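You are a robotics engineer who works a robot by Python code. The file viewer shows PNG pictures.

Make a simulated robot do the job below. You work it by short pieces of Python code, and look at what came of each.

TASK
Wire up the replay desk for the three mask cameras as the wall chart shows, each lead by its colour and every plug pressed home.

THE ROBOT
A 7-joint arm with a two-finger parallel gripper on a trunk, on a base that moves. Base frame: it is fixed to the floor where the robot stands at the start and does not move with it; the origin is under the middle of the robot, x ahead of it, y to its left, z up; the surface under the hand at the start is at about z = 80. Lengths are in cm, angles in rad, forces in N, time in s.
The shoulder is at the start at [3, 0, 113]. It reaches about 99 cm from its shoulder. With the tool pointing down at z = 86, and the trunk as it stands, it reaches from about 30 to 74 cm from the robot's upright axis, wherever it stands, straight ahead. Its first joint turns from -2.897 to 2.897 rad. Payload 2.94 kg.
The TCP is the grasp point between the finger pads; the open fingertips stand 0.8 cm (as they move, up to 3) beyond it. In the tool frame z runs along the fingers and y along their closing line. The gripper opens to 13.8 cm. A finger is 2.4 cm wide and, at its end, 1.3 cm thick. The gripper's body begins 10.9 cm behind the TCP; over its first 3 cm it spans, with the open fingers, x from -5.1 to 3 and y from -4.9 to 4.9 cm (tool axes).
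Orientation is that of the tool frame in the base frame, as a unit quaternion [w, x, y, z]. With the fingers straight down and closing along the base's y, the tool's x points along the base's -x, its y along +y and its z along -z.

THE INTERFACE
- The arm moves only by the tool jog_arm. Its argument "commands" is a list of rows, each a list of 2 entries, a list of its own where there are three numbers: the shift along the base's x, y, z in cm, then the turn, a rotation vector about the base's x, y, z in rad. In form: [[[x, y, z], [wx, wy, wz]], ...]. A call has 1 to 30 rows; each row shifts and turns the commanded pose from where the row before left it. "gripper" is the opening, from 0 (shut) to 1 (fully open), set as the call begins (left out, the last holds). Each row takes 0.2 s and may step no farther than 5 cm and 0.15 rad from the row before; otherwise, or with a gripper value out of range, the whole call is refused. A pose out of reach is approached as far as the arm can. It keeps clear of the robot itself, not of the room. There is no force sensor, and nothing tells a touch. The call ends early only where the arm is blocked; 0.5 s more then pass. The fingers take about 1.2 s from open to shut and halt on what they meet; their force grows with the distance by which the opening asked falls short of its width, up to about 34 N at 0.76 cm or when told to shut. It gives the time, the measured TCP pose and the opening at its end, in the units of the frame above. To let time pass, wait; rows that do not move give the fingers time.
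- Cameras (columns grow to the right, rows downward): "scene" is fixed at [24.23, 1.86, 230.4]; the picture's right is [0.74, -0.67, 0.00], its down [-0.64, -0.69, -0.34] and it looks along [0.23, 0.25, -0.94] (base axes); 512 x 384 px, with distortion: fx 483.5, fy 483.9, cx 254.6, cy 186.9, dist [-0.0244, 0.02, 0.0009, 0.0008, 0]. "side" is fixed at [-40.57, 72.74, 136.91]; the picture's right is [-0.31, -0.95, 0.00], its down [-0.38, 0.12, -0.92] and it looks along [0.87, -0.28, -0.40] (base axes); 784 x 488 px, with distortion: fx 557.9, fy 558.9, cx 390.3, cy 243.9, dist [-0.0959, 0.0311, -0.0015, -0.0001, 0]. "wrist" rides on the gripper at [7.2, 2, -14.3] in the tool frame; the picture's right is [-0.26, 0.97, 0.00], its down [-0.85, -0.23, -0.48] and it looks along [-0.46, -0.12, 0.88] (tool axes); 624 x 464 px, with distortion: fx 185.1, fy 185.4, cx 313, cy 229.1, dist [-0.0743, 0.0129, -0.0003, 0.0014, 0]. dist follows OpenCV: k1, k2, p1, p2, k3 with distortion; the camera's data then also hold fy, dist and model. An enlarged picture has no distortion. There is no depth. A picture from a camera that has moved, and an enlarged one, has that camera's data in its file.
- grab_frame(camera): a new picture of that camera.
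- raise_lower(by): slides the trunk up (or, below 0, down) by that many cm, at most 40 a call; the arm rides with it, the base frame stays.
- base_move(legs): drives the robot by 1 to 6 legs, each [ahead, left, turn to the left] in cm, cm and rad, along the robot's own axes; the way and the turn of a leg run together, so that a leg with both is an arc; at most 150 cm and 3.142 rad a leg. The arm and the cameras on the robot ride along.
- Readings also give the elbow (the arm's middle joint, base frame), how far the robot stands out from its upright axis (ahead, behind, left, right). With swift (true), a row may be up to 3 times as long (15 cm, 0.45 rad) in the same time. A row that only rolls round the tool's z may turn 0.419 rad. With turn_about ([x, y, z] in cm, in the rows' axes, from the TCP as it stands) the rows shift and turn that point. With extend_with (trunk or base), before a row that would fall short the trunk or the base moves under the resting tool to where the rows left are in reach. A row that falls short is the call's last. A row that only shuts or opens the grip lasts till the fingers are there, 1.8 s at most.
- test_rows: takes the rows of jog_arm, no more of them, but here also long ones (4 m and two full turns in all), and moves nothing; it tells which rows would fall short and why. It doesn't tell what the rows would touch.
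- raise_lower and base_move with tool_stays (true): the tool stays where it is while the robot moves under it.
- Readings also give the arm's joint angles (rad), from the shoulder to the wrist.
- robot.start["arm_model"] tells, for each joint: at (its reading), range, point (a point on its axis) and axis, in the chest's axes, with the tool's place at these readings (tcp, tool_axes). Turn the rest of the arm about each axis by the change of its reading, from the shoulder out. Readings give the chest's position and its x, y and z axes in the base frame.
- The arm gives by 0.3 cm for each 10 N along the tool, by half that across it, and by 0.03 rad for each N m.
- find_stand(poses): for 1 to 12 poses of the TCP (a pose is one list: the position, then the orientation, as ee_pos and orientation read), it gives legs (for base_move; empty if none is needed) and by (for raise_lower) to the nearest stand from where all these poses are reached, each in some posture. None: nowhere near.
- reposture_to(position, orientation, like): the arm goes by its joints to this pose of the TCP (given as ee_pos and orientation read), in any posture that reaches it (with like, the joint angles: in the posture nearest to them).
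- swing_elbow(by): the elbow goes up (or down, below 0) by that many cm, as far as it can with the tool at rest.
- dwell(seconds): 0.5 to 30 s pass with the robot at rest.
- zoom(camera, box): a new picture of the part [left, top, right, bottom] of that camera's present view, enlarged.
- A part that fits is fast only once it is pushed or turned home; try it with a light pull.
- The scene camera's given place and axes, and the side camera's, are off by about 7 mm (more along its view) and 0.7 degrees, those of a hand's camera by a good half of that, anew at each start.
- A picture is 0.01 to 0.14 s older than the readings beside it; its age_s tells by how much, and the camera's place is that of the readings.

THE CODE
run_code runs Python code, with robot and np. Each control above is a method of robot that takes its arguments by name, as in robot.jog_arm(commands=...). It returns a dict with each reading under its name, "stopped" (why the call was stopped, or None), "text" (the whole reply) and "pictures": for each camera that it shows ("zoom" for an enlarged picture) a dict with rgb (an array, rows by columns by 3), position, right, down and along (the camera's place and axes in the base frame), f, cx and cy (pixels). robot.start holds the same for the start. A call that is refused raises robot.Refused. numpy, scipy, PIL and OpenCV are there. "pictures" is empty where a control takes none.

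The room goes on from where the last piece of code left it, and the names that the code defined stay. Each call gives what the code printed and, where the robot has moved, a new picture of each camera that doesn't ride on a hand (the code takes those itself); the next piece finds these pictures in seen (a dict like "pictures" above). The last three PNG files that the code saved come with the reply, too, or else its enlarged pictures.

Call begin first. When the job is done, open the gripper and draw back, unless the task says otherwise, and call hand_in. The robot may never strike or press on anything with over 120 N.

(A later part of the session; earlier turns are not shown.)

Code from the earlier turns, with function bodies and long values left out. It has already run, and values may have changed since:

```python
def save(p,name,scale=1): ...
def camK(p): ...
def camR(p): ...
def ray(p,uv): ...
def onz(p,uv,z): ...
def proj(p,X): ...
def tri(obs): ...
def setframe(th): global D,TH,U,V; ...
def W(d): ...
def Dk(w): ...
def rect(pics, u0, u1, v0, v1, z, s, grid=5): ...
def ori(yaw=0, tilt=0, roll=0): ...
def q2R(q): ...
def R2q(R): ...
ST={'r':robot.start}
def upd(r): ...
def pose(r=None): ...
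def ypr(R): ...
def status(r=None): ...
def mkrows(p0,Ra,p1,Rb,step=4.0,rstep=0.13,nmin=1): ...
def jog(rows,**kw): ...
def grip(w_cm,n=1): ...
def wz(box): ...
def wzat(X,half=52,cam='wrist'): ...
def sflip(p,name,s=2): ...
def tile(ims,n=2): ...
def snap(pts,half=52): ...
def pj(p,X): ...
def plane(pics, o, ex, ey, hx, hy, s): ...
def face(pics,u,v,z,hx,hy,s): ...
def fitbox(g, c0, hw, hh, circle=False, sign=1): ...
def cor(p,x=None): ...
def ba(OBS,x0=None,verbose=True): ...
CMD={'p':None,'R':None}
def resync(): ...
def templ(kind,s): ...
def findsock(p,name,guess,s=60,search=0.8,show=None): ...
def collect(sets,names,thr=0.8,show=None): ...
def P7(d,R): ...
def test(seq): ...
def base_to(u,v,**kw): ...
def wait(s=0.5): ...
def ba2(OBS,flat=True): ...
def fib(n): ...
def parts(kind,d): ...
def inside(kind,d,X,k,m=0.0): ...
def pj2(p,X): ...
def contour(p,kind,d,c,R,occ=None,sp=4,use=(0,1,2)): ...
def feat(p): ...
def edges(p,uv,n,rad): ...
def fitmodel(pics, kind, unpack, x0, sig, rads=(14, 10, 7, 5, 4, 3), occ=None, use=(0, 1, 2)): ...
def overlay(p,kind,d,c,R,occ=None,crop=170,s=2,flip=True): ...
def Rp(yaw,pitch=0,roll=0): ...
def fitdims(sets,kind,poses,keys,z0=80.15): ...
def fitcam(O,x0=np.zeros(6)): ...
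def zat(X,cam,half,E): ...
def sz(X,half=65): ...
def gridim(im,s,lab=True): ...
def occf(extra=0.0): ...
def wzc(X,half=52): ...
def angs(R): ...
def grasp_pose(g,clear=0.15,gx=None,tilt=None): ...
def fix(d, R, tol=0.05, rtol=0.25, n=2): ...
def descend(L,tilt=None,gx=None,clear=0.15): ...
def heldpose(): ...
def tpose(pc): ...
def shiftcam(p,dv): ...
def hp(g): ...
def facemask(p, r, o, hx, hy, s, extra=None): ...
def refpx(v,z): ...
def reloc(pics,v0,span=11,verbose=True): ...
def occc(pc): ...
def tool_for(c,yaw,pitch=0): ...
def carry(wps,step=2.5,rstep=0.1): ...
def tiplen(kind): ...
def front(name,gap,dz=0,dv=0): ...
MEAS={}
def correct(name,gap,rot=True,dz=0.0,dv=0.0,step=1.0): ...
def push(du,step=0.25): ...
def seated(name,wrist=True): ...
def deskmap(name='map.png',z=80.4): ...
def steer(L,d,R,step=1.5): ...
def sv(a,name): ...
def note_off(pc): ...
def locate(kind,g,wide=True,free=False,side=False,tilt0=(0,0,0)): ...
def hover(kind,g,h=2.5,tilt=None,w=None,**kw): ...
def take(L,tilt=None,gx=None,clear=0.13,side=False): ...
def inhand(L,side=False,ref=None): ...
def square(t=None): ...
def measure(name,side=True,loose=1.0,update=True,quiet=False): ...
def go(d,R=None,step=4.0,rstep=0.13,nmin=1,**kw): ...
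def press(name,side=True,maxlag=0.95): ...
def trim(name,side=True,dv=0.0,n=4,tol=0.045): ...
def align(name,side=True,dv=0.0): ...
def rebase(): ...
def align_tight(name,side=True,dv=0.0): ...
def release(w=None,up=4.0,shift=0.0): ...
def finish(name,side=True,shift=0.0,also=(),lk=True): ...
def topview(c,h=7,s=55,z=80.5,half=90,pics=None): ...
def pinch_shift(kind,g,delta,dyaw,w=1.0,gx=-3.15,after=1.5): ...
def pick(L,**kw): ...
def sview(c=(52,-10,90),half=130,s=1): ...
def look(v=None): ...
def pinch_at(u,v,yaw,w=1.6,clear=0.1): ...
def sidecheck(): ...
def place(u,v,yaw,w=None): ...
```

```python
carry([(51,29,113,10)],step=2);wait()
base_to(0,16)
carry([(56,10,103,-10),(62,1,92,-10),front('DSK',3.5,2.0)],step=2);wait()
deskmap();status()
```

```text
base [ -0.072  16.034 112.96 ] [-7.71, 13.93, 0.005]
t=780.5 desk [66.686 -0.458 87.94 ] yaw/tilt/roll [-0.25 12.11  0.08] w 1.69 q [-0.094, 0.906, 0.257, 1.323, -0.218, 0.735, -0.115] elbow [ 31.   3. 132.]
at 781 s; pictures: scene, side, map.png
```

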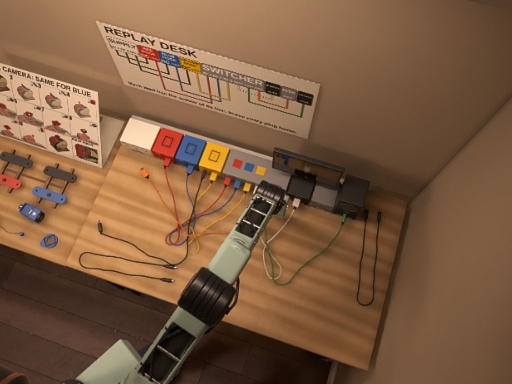

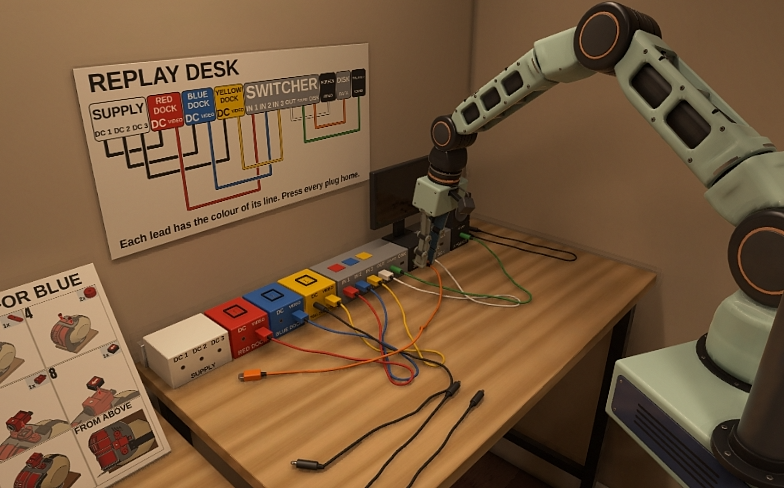

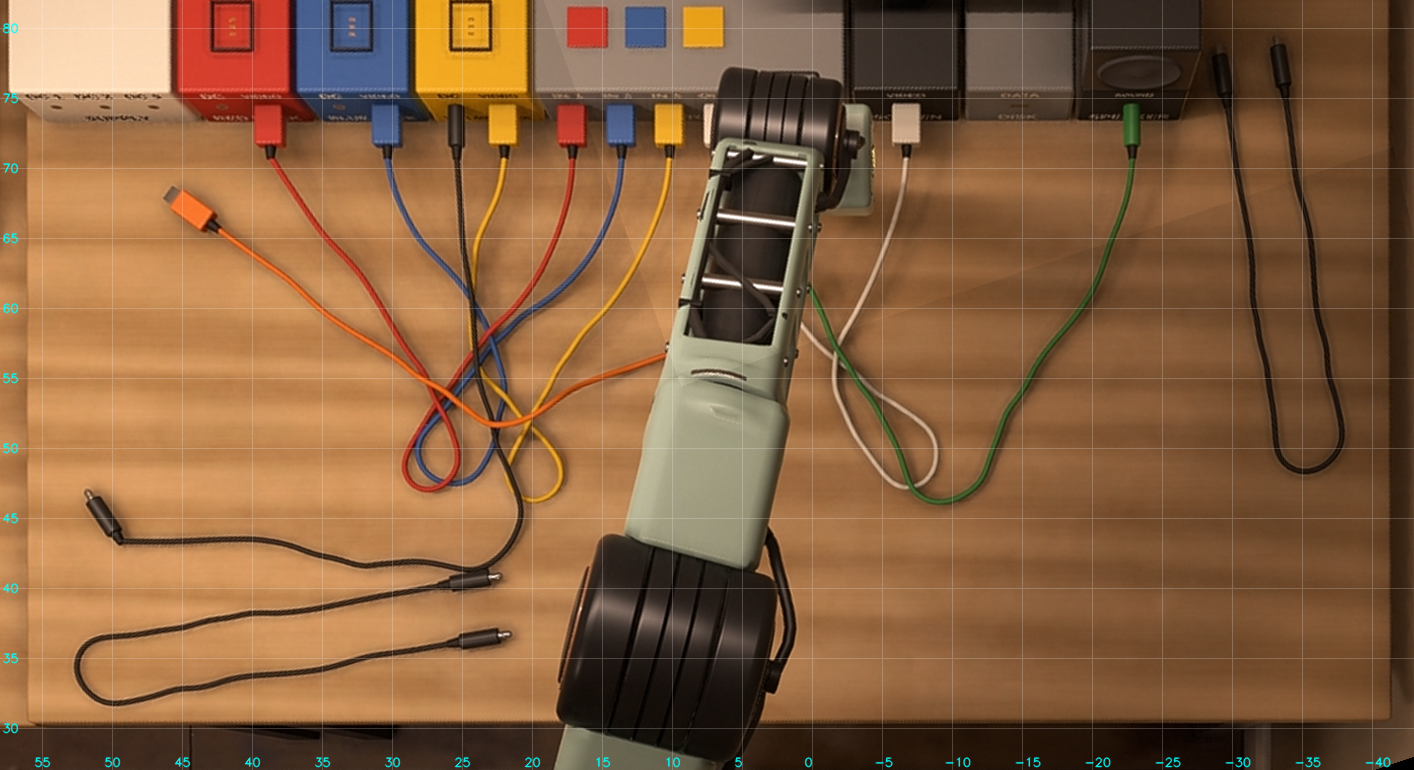

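```python
carry([front('DSK',1.7,0.8),front('DSK',1.6)],step=1.2);wait()
align('DSK');sv(MEAS['im'],'a.png')
```

```text
DSK tip [-1.615  0.062  0.041] ypr [-0.2  0.1  0. ] slip [ 0.    0.01 -0.  ] [-0.  -0.1  0.1] n 23 [ 0.24 92.  ] off [-0.02  0.07  0.04]
DSK tip [-0.747 -0.02  -0.015] ypr [-0.1 -0.1  0.1] slip [ 0.    0.   -0.01] [-0.   0.1  0.1] n 23 [ 0.25 94.  ] off [-0.07  0.04  0.04]
DSK tip [-0.304 -0.044 -0.044] ypr [-0.2 -0.   0.1] slip [ 0. -0. -0.] [-0.  0.  0.] n 20 [ 0.24 85.  ] off [-0.07  0.01 -0.  ]
at 784 s; pictures: scene, side, a.png
```

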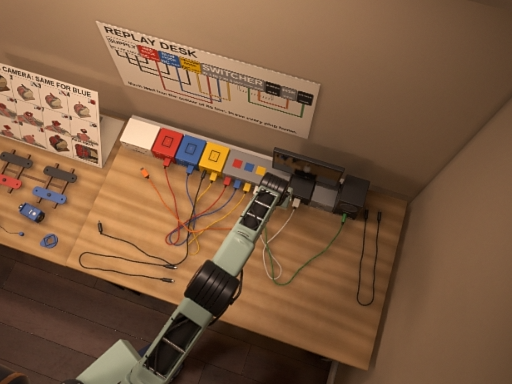

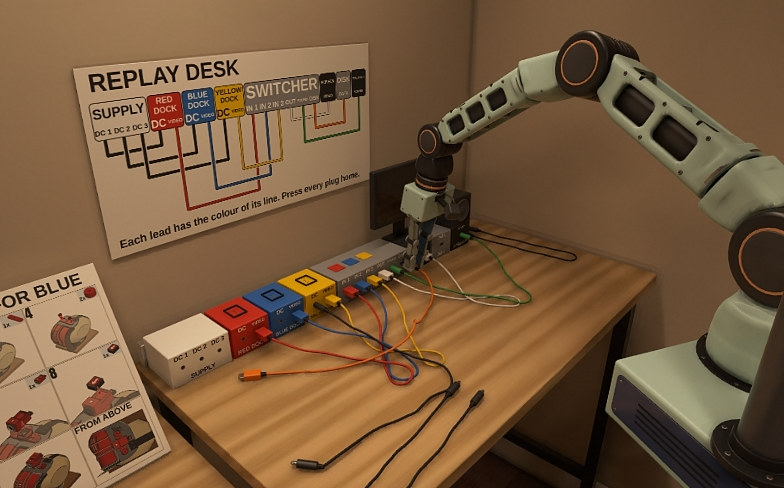

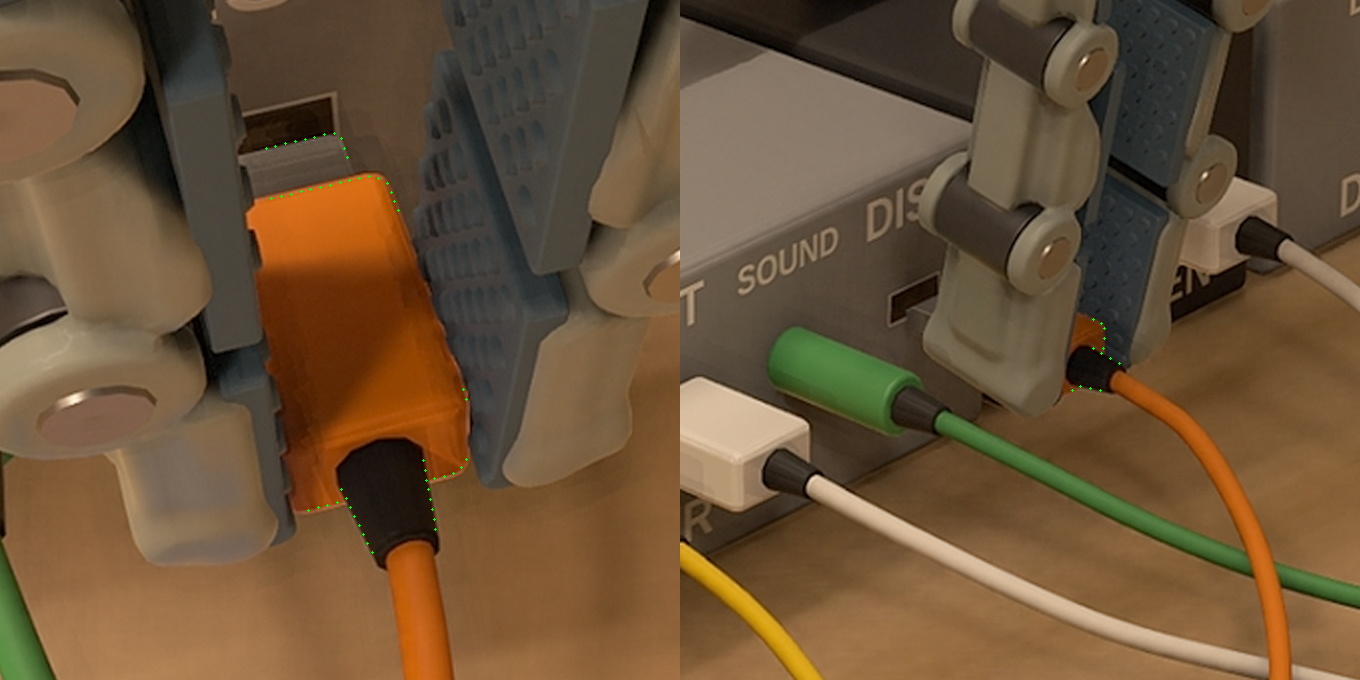

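```python
finish('DSK',also=('SND',))
```

```text
DSK tip [ 0.189 -0.002  0.015] ypr [-0.1  0.1  0.1] slip [-0.    0.01  0.01] [-0.  -0.   0.2] n 20 [ 0.3 99. ] off [-0.19  0.04  0.04]
DSK tip [0.311 0.004 0.019] ypr [-0.1 -0.3  0. ] slip [-0.  0. -0.] [-0.  -0.   0.2] n 19 [  0.26 103.  ] off [-0.39  0.05  0.07]
DSK tip [0.664 0.004 0.028] ypr [-0.  -0.1  0.1] slip [0.   0.   0.01] [-0.  -0.2  0.2] n 21 [  0.35 100.  ] off [-0.4   0.04  0.07]
DSK tip [0.881 0.015 0.041] ypr [-0.  -0.3  0. ] slip [0.   0.   0.01] [-0.  -0.3  0.3] n 21 [  0.46 100.  ] off [-0.52  0.06  0.08]
DSK tip [0.882 0.014 0.047] ypr [-0.  -0.4  0.1] slip [-0.  0.  0.] [-0.  -0.4  0.3] n 22 [ 0.43 99.  ] off [-0.66  0.05  0.09]
DSK tip [0.887 0.017 0.057] ypr [0.  0.6 0.1] slip [0. 0. 0.] [-0.  -0.3  0.3] n 21 [ 0.46 99.  ] off [0.   0.05 0.04]
depth 0.882, under light pull 0.887 (lag -0.08) True
opened 2.05 0.8000000000000682
DSK body offset from home (u,v,z) [ 0.029 -0.01   0.007] ypr [-0.4  0.7 -1.3] [  0.48 137.  ]
SND body offset from home (u,v,z) [0.068 0.029 0.019] ypr [ 0.5  0.4 -0. ] [  0.24 110.  ]
at 802 s; pictures: scene, side, a.png, map.png
```

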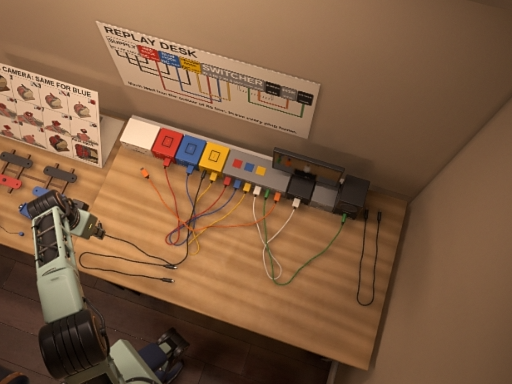

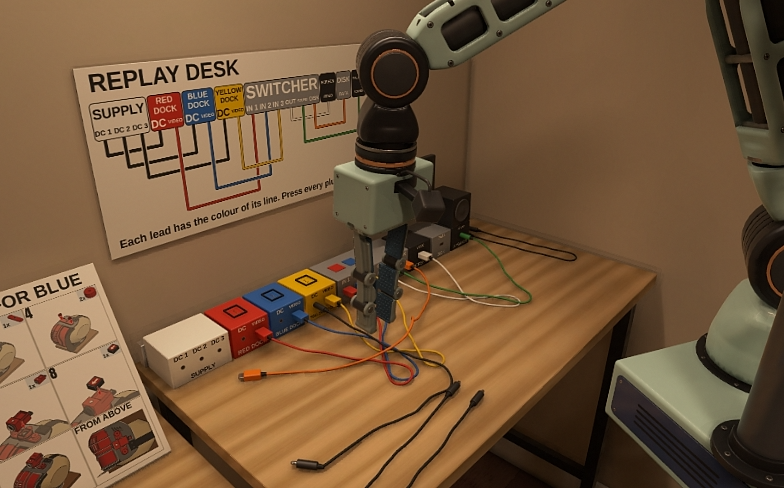

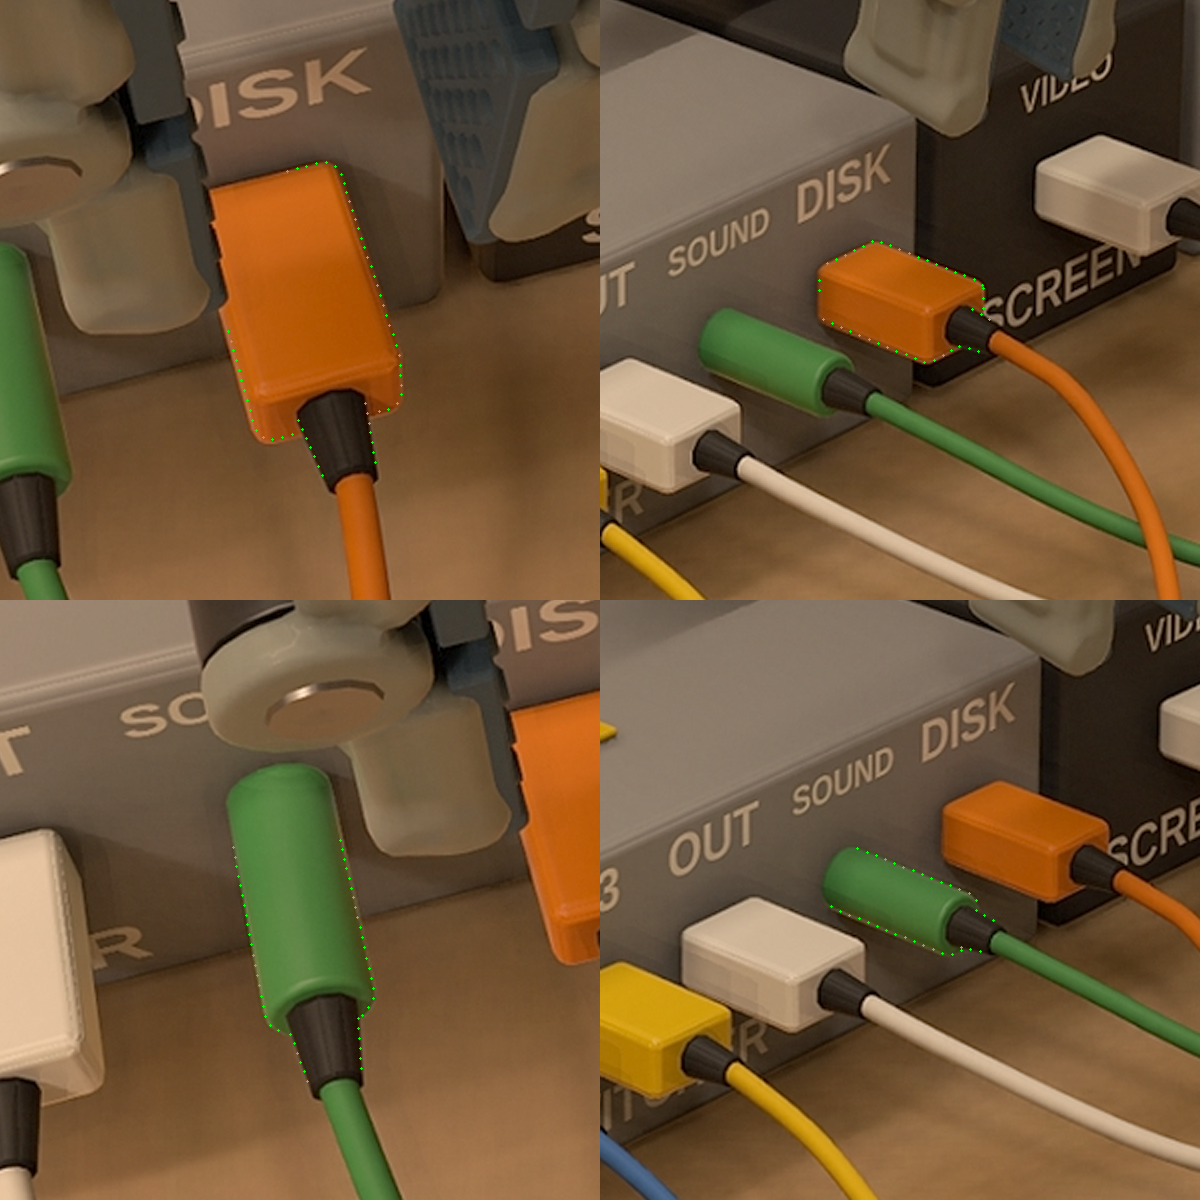

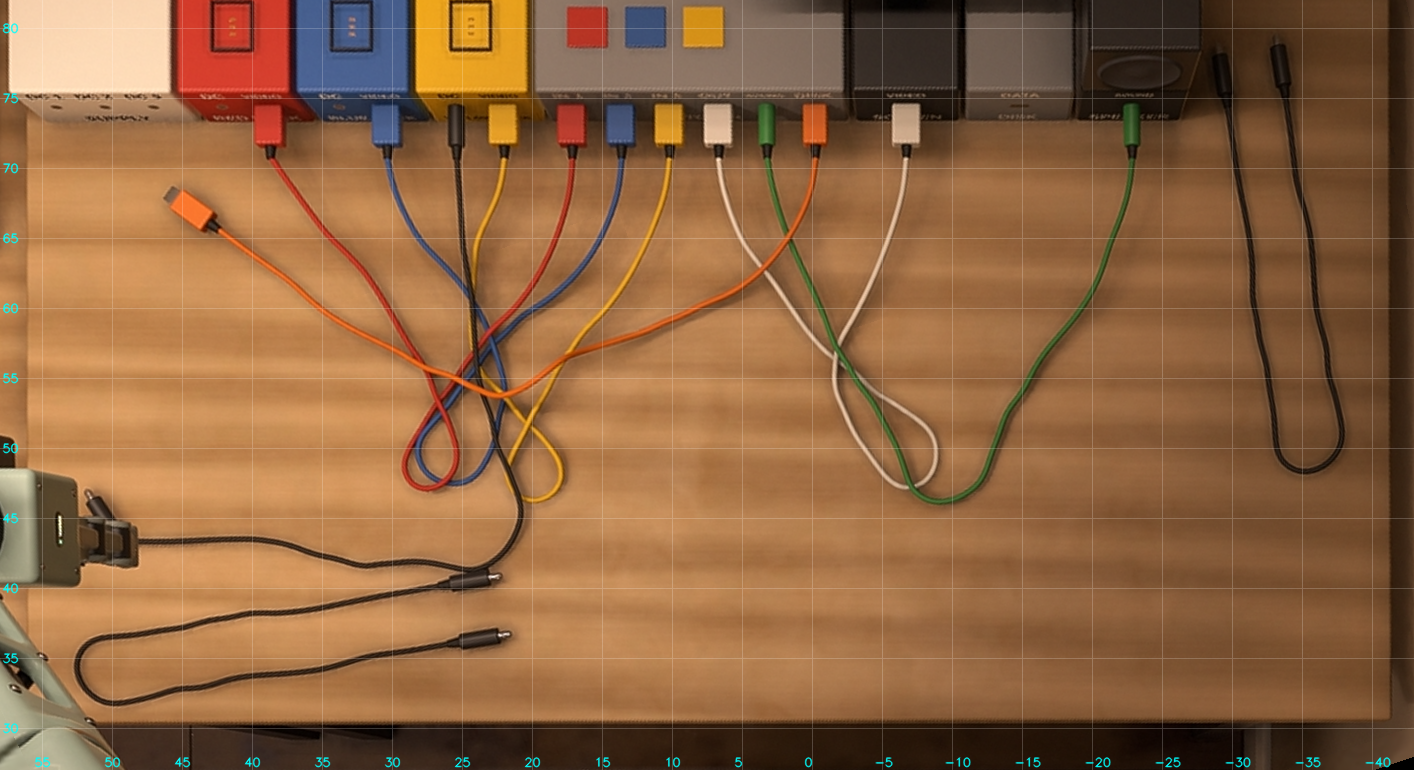

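```python
base_to(0,22)
go([60,42,96],ori(50,12))
L=hover('d',(67.0,44.2,53),w=3.0)
pick(L)
carry([(62,38,93,55),(56,28,107,45),(54,20,113,25)],step=2);wait()
deskmap()
```

```text
base [  0.061  22.085 112.87 ] [-10.73, 19.39, 0.006]
plug u 66.88 v 44.06 yaw 53.5 dz -0.00 pitch -0.0 roll -0.3 score 0.77 off [ 0.026  0.074 -0.016]
plug u 66.99 v 44.05 yaw 53.3 dz -0.01 pitch -0.1 roll -0.6 score 0.75 off [0.069 0.218 0.031]
plug u 66.93 v 43.99 yaw 53.3 dz -0.01 pitch -0.3 roll -0.8 score 0.74 off [0.113 0.243 0.067]
in hand [-0.609  0.017  2.867] world [66.988 44.136 80.607] ypr [53.082 -0.18  -0.863] tool [53.089 11.998 -0.03 ] [ 0.34 96.  ] w 1.72
in hand [-0.598  0.011  2.856] world [67.024 44.148 83.059] ypr [52.971 -0.251 -0.799] tool [53.068 11.901  0.02 ] [ 0.36 96.  ] w 1.72
pitch in jaws 12.2, tool tilt 11.9
at 819 s; pictures: scene, side, b.png, map.png
```

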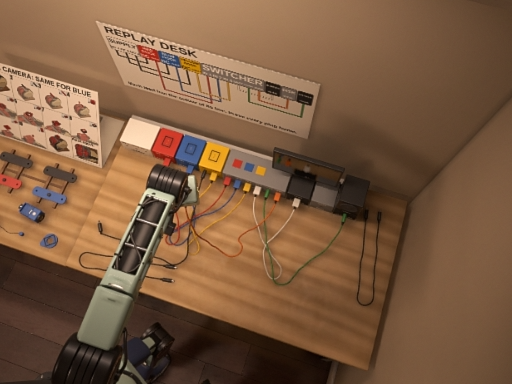

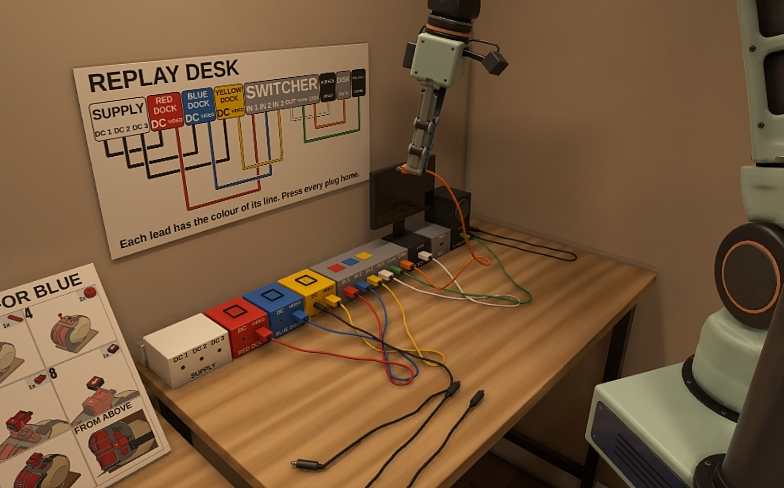

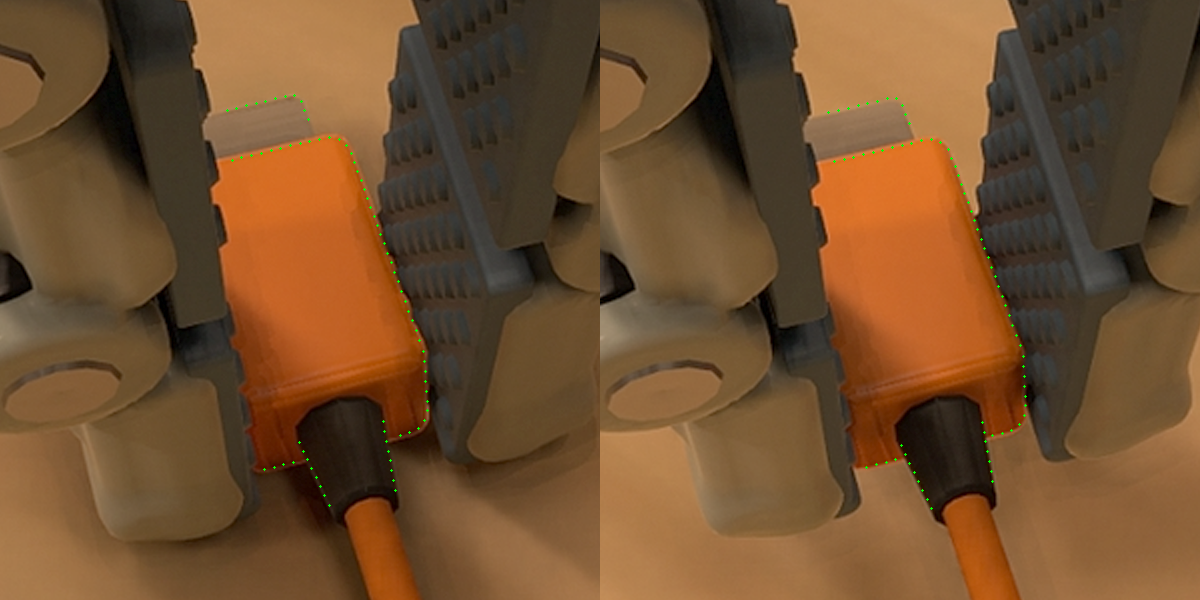

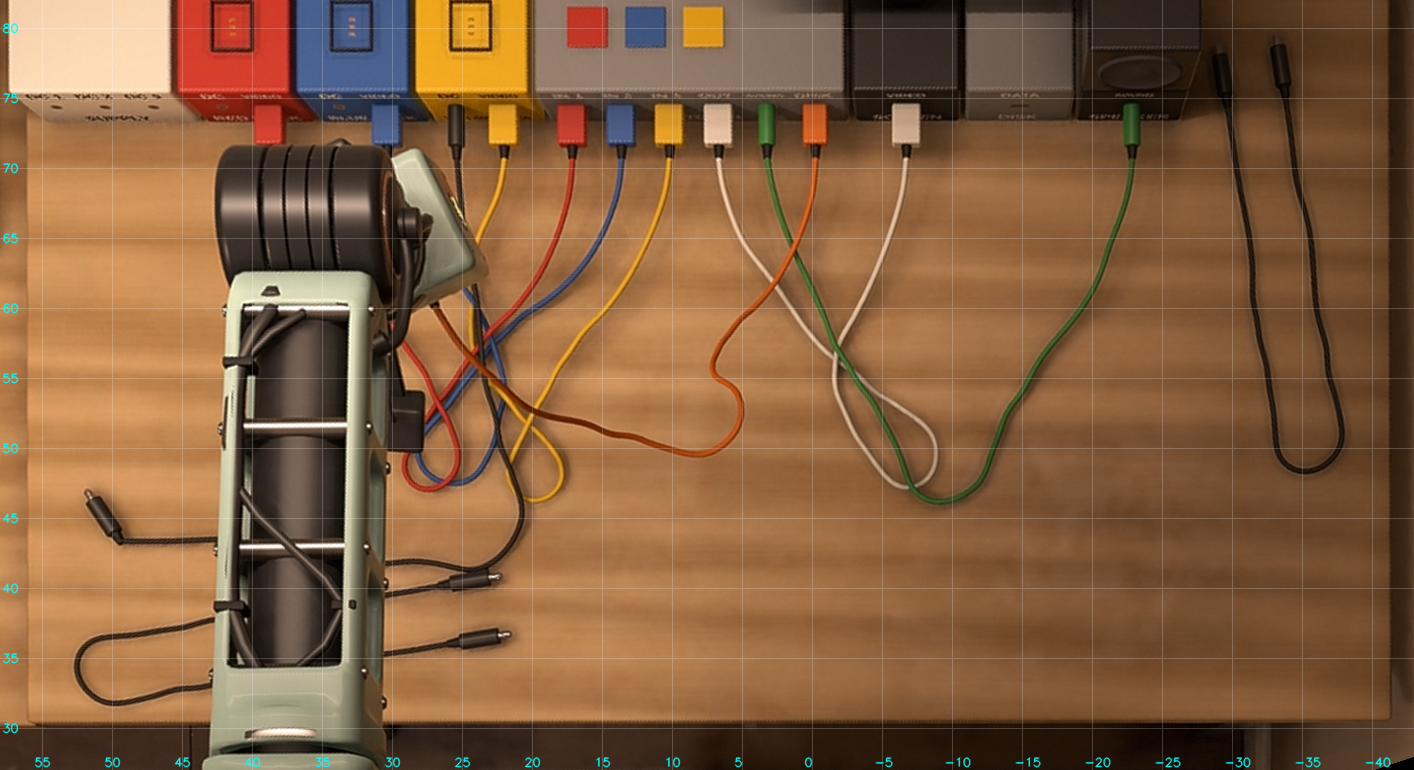

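```python
carry([(53,16,113,10)],step=2);wait()
base_to(0,-2)
carry([(54,-14,107,0),(58,-16,96,0),front('DAT',3.5,2.0),front('DAT',1.7,0.5),front('DAT',1.6)],step=2);wait()
align('DAT');sv(MEAS['im'],'a.png');deskmap()
```

```text
base [ -0.36  -2.33 112.8 ] [1.22, -2.48, 0.011]
DAT tip [-1.635  0.1   -0.022] ypr [0.  0.  0.1] slip [-0.01  0.01  0.02] [-0.   0.   0.1] n 31 [  0.27 113.  ] off [-0.03  0.08 -0.05]
DAT tip [-0.73  -0.025 -0.083] ypr [ 0.  -0.2  0.1] slip [-0.01  0.    0.01] [-0.   0.3  0.1] n 33 [  0.32 112.  ] off [-0.05  0.05 -0.13]
DAT tip [-0.294 -0.08   0.022] ypr [ 0.1 -0.3  0.1] slip [-0.01  0.    0.  ] [-0.   0.3  0.2] n 29 [  0.29 110.  ] off [-0.04 -0.02 -0.08]
DAT tip [-0.297 -0.082  0.023] ypr [ 0.1 -0.3  0.1] slip [-0. -0.  0.] [-0.   0.3  0.1] n 29 [  0.3 110. ] off [-0.09 -0.07 -0.08]
DAT tip [-0.197 -0.05   0.025] ypr [ 0.1 -0.2  0.2] slip [0. 0. 0.] [-0.   0.2  0.2] n 29 [  0.28 111.  ] off [-0.04 -0.09 -0.09]
DAT tip [-0.069  0.07   0.091] ypr [ 0.1 -0.2  0.1] slip [-0.  0.  0.] [-0.   0.2  0.2] n 31 [  0.29 111.  ] off [ 0.04  0.01 -0.02]
DAT tip [-0.107  0.016  0.075] ypr [ 0.1 -0.2  0.1] slip [-0. -0.  0.] [-0.   0.2  0.2] n 29 [  0.29 111.  ] off [ 0.05 -0.01  0.01]
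at 835 s; pictures: scene, side, a.png, map.png
```

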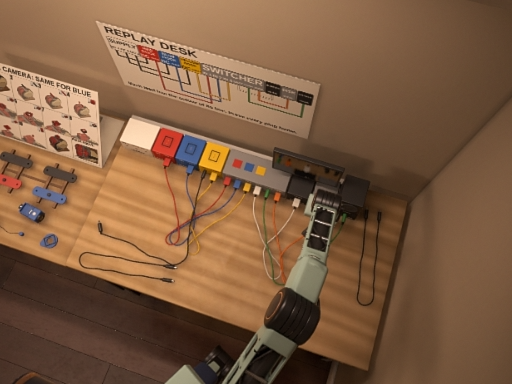

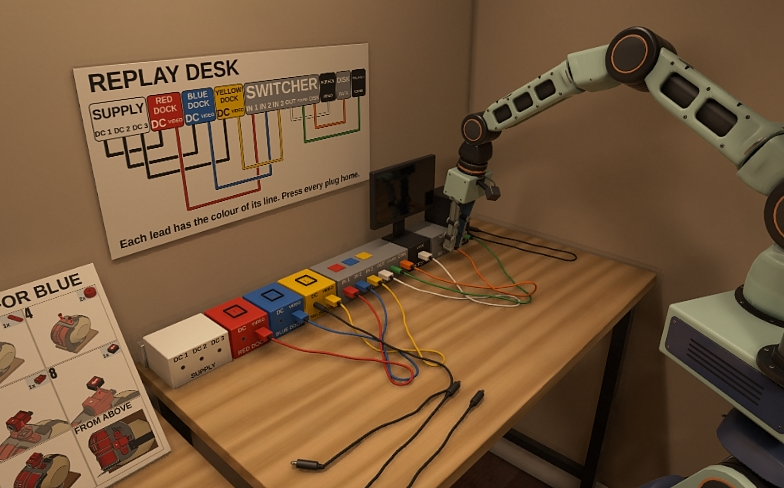

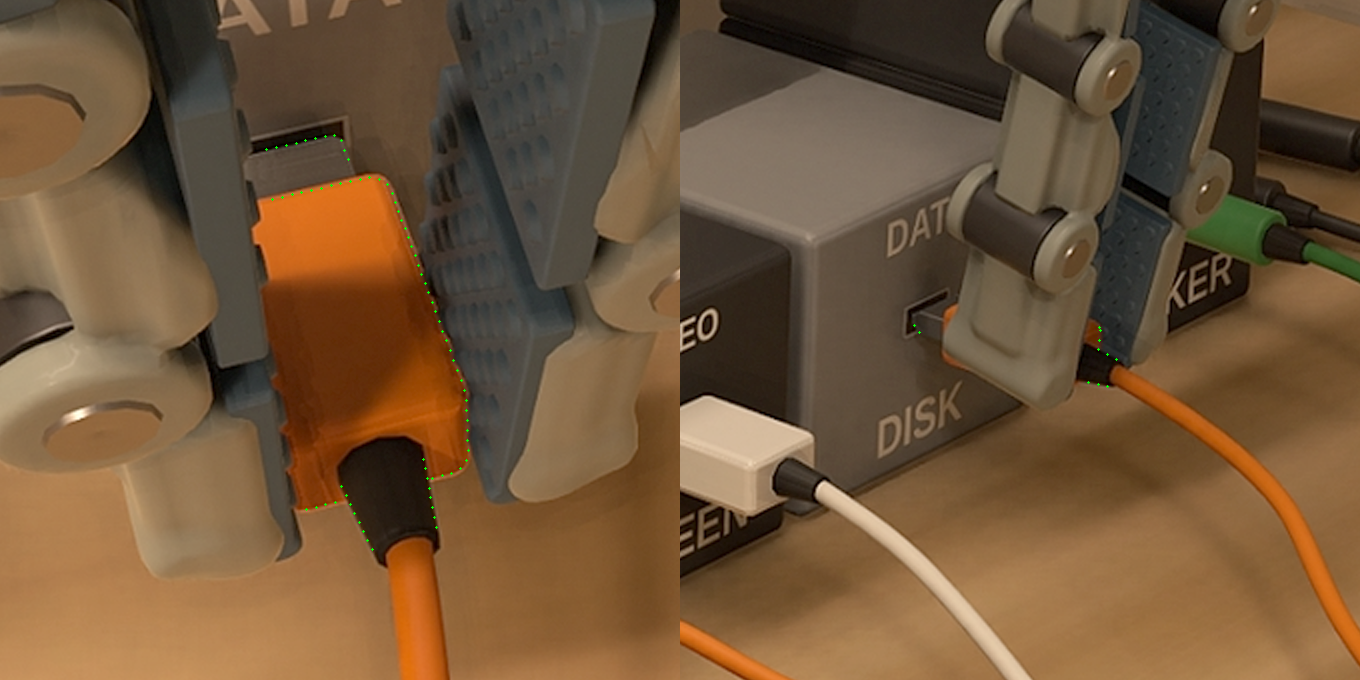

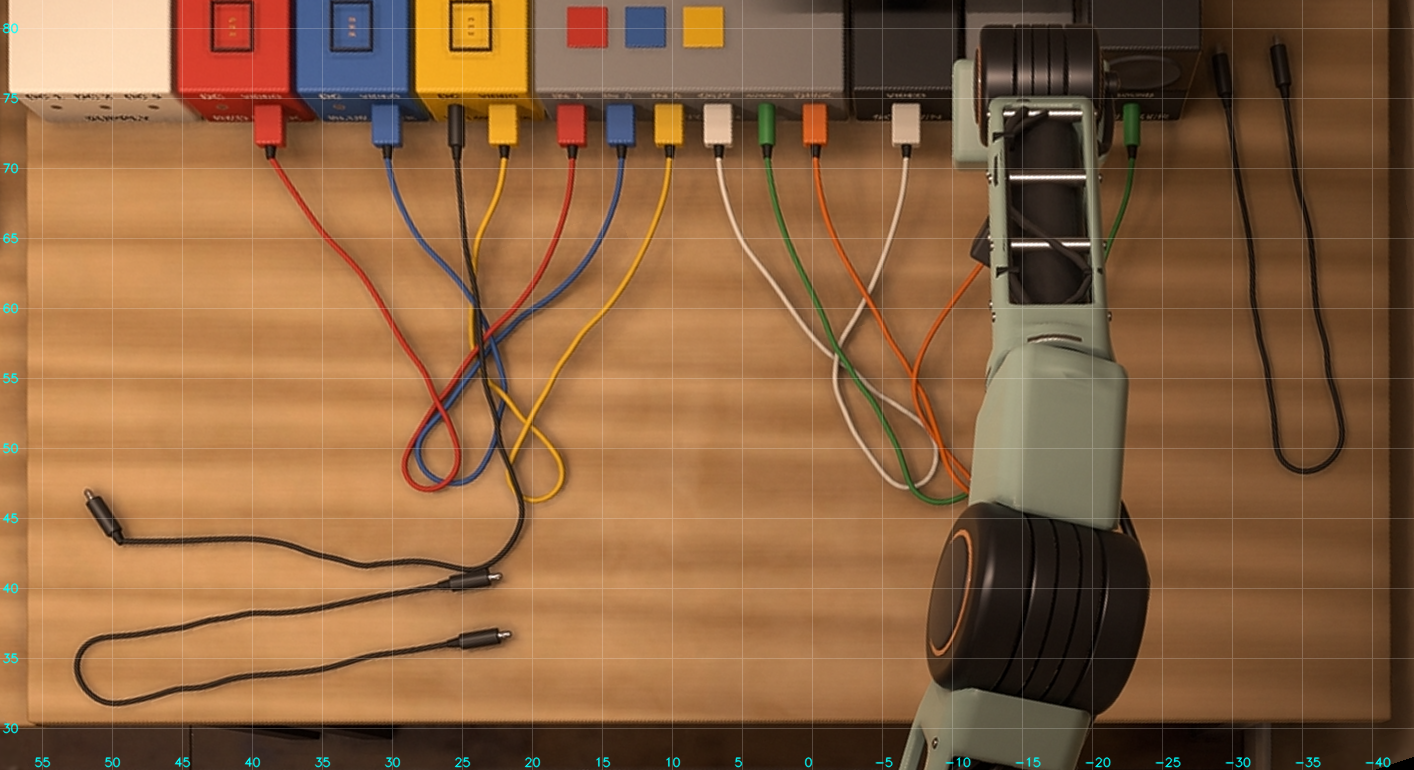

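```python
go(Dk(CMD['p'])+[-0.05,0,-0.05]);wait();measure('DAT');trim('DAT',n=2,tol=0.05)
if abs(MEAS['tip'][1])<0.07 and abs(MEAS['tip'][2])<0.07: finish('DAT')
```

```text
DAT tip [-0.198 -0.022  0.073] ypr [ 0.1 -0.2  0.1] slip [-0.  0.  0.] [-0.   0.3  0.2] n 29 [  0.3 110. ] off [ 0.01 -0.05  0.06]
DAT tip [-0.2   -0.02  -0.035] ypr [ 0.1 -0.3  0.1] slip [ 0. -0.  0.] [-0.   0.3  0.2] n 29 [  0.28 111.  ] off [-0.04 -0.05 -0.01]
DAT tip [ 0.174 -0.004  0.022] ypr [ 0.1 -0.1  0.1] slip [-0.   -0.    0.01] [-0.  -0.1  0.2] n 29 [ 0.34 98.  ] off [-0.16 -0.03  0.04]
DAT tip [0.328 0.014 0.046] ypr [ 0.2 -0.3  0.1] slip [-0.    0.    0.01] [-0.  -0.2  0.3] n 30 [ 0.36 96.  ] off [-0.34 -0.02  0.06]
DAT tip [0.478 0.027 0.051] ypr [ 0.2 -0.4  0. ] slip [-0.01  0.    0.  ] [-0.  -0.2  0.4] n 26 [ 0.44 94.  ] off [-0.52 -0.01  0.07]
DAT tip [0.881 0.032 0.061] ypr [ 0.1 -0.3  0.1] slip [-0.    0.    0.01] [-0.  -0.3  0.3] n 26 [ 0.46 95.  ] off [-0.47  0.    0.06]
DAT tip [0.885 0.035 0.066] ypr [ 0.2 -0.6  0.1] slip [-0.  0.  0.] [-0.  -0.3  0.3] n 30 [ 0.45 95.  ] off [-0.62 -0.    0.08]
DAT tip [0.885 0.036 0.084] ypr [0.2 0.4 0.1] slip [-0.    0.    0.01] [-0.  -0.3  0.3] n 29 [ 0.45 95.  ] off [0.04 0.   0.03]
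depth 0.885, under light pull 0.885 (lag -0.08) True
opened 2.08 0.7999999999999545
DAT body offset from home (u,v,z) [0.018 0.009 0.   ] ypr [-0.2 -1.3 -0.5] [  0.39 123.  ]
at 853 s; pictures: scene, side, a.png, map.png
```

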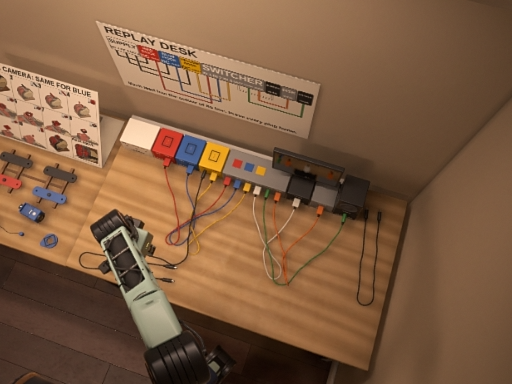

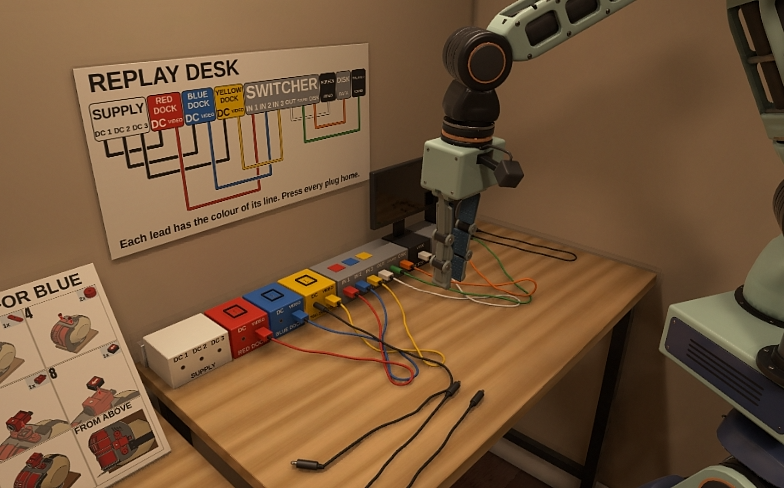

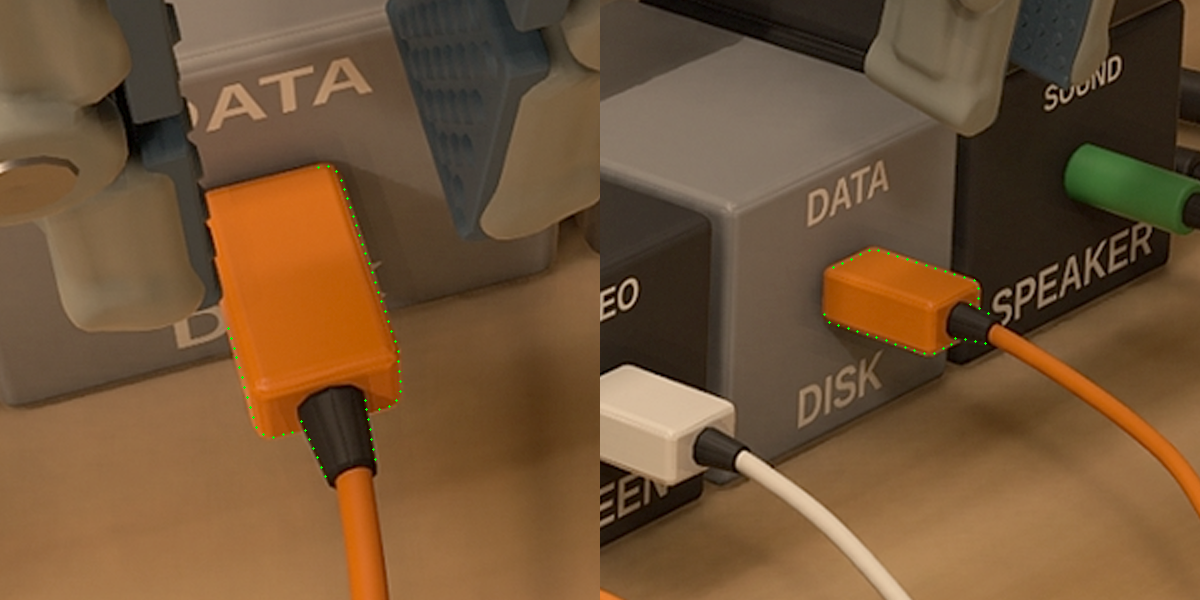

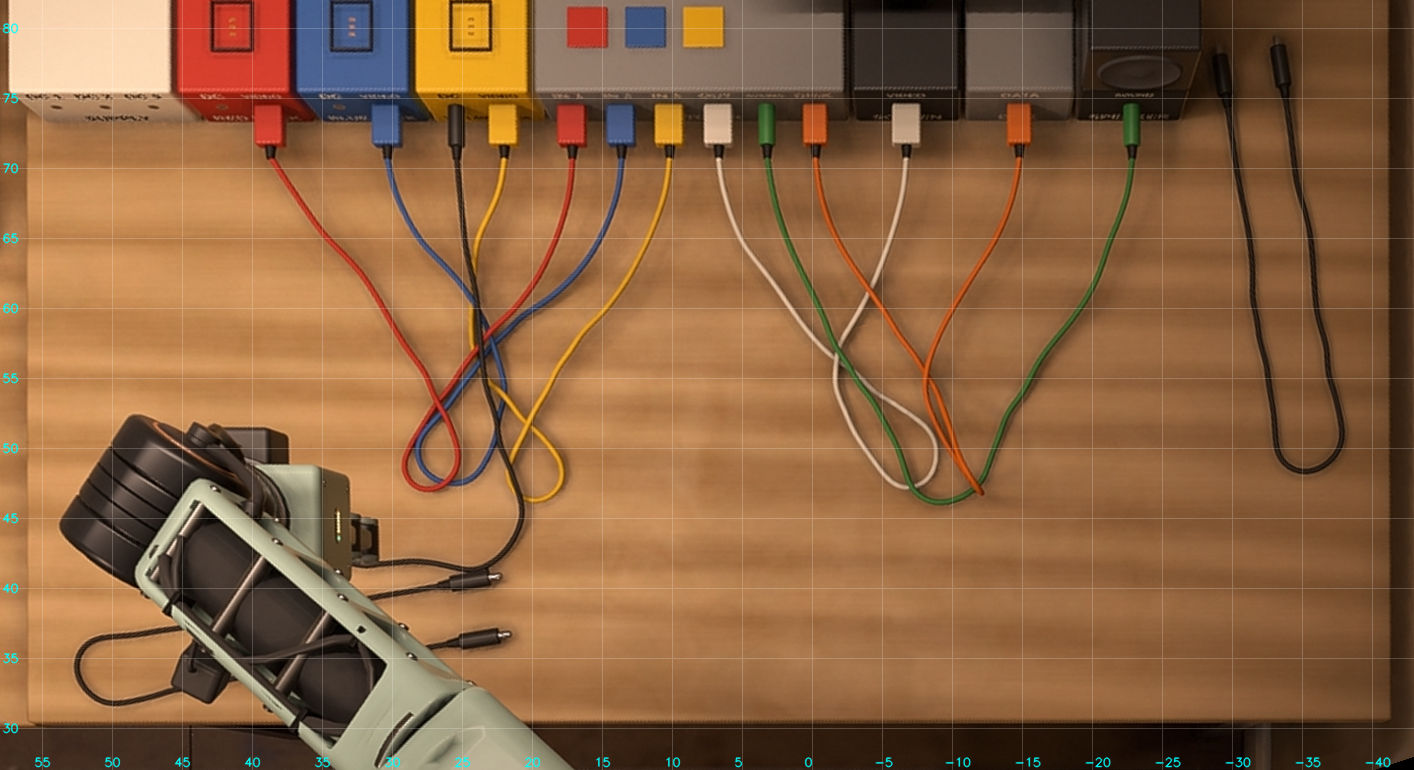

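```python
go([48,-5,104],ori(5,5));go([50,-25,96],ori(8,0),gripper=1.6/13.8);wait()
print(ST['r']['text'][:900])
sv(topview([54,-33],8,half=110),'a.png');deskmap()
```

```text
time: 857.5
ee_pos: [55.87, 2.37, 96.2]
orientation: [0.001, -0.317, 0.948, 0.002]
width: 1.61
joint angles: [0.155, 0.579, 0.319, 1.651, -0.209, 0.942, -0.396]
elbow: [26.36, -4.46, 141.28]
trunk travel left (down, up): [-34.8, 10.5]
robot x, y, heading: [1.23, -2.51, 0.011]
stands out: [60.2, 28.3, 28.3, 28.3]
chest position: [0.88, -2.4, 112.81]
chest axes: [[1.0, 0.0096, 0.0], [-0.0096, 1.0, 0.0], [0.0, 0.0, 1.0]]
at 857 s; pictures: scene, side, a.png, map.png
```

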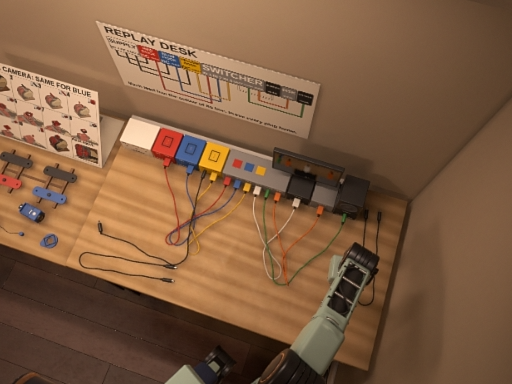

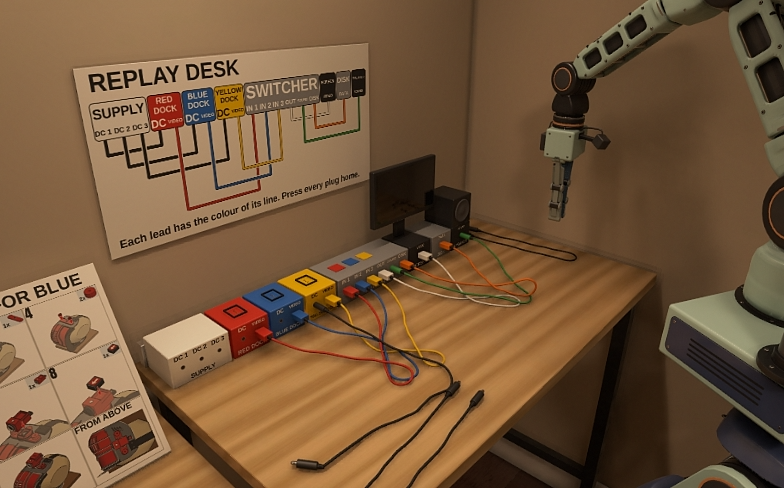

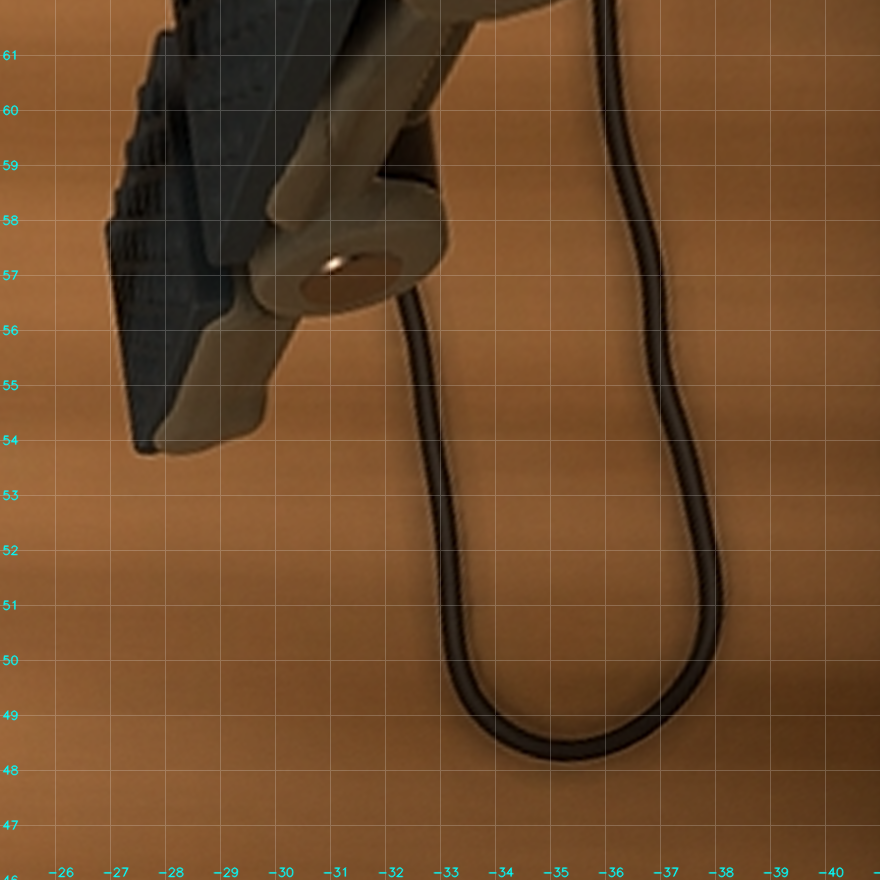

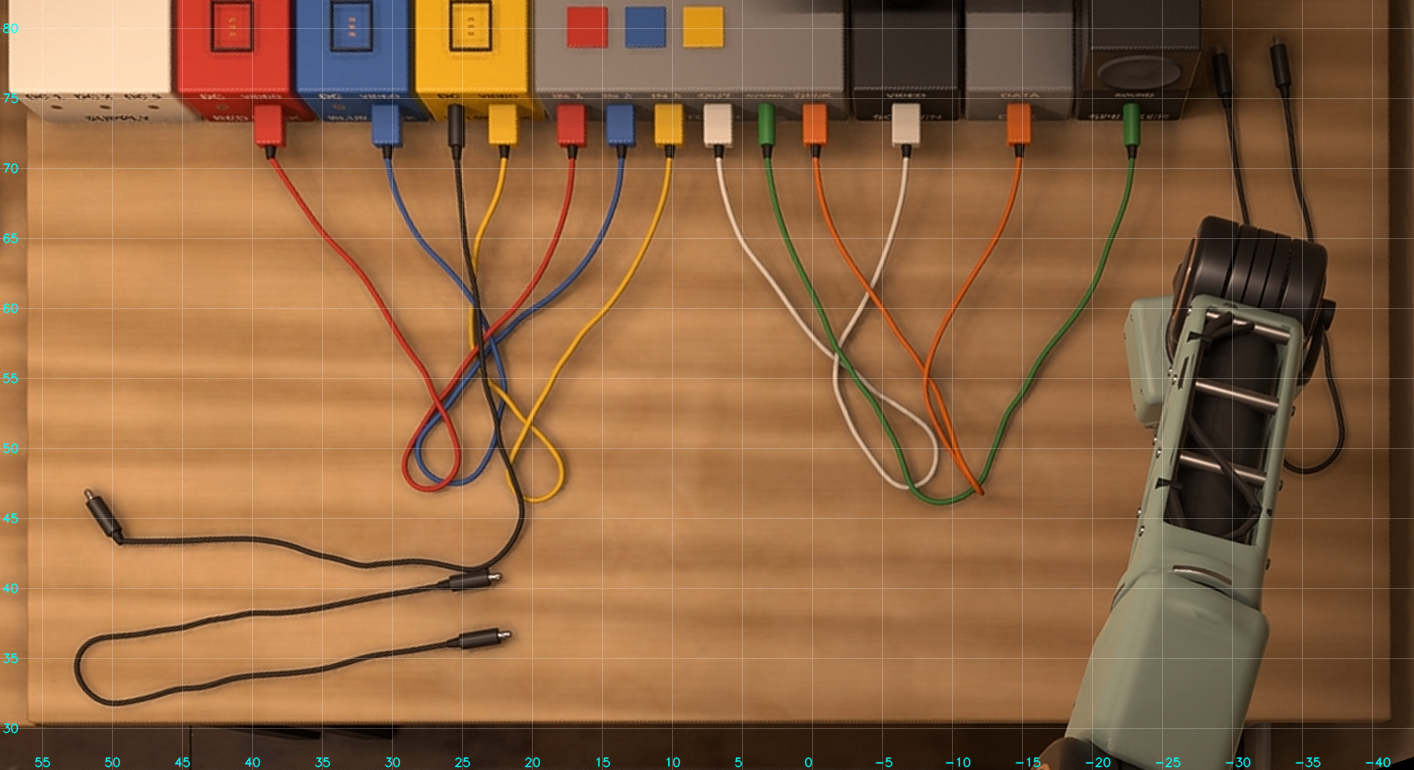

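```python
go([51.8,-32.5,90],ori(5,0),gripper=2.4/13.8)
pinch_at(51.8,-33.05,5,w=2.4)
rebase()
go([51.5,-32.5,86],step=1);wait();p=wzc(W([51.5,-32.5,83]),half=90);sv(p['rgb'],'a.png')
go([48,-31,95],step=1.5);go([45,-30,103],step=1.5);wait()
print(ST['r']['width']);deskmap();sv(sview([55,-28,92],100,1.5),'b.png')
```

```text
pinch 0.02 [-0.006 -0.127 -0.003]
0.02
at 870 s; pictures: scene, side, a.png, map.png, b.png
```

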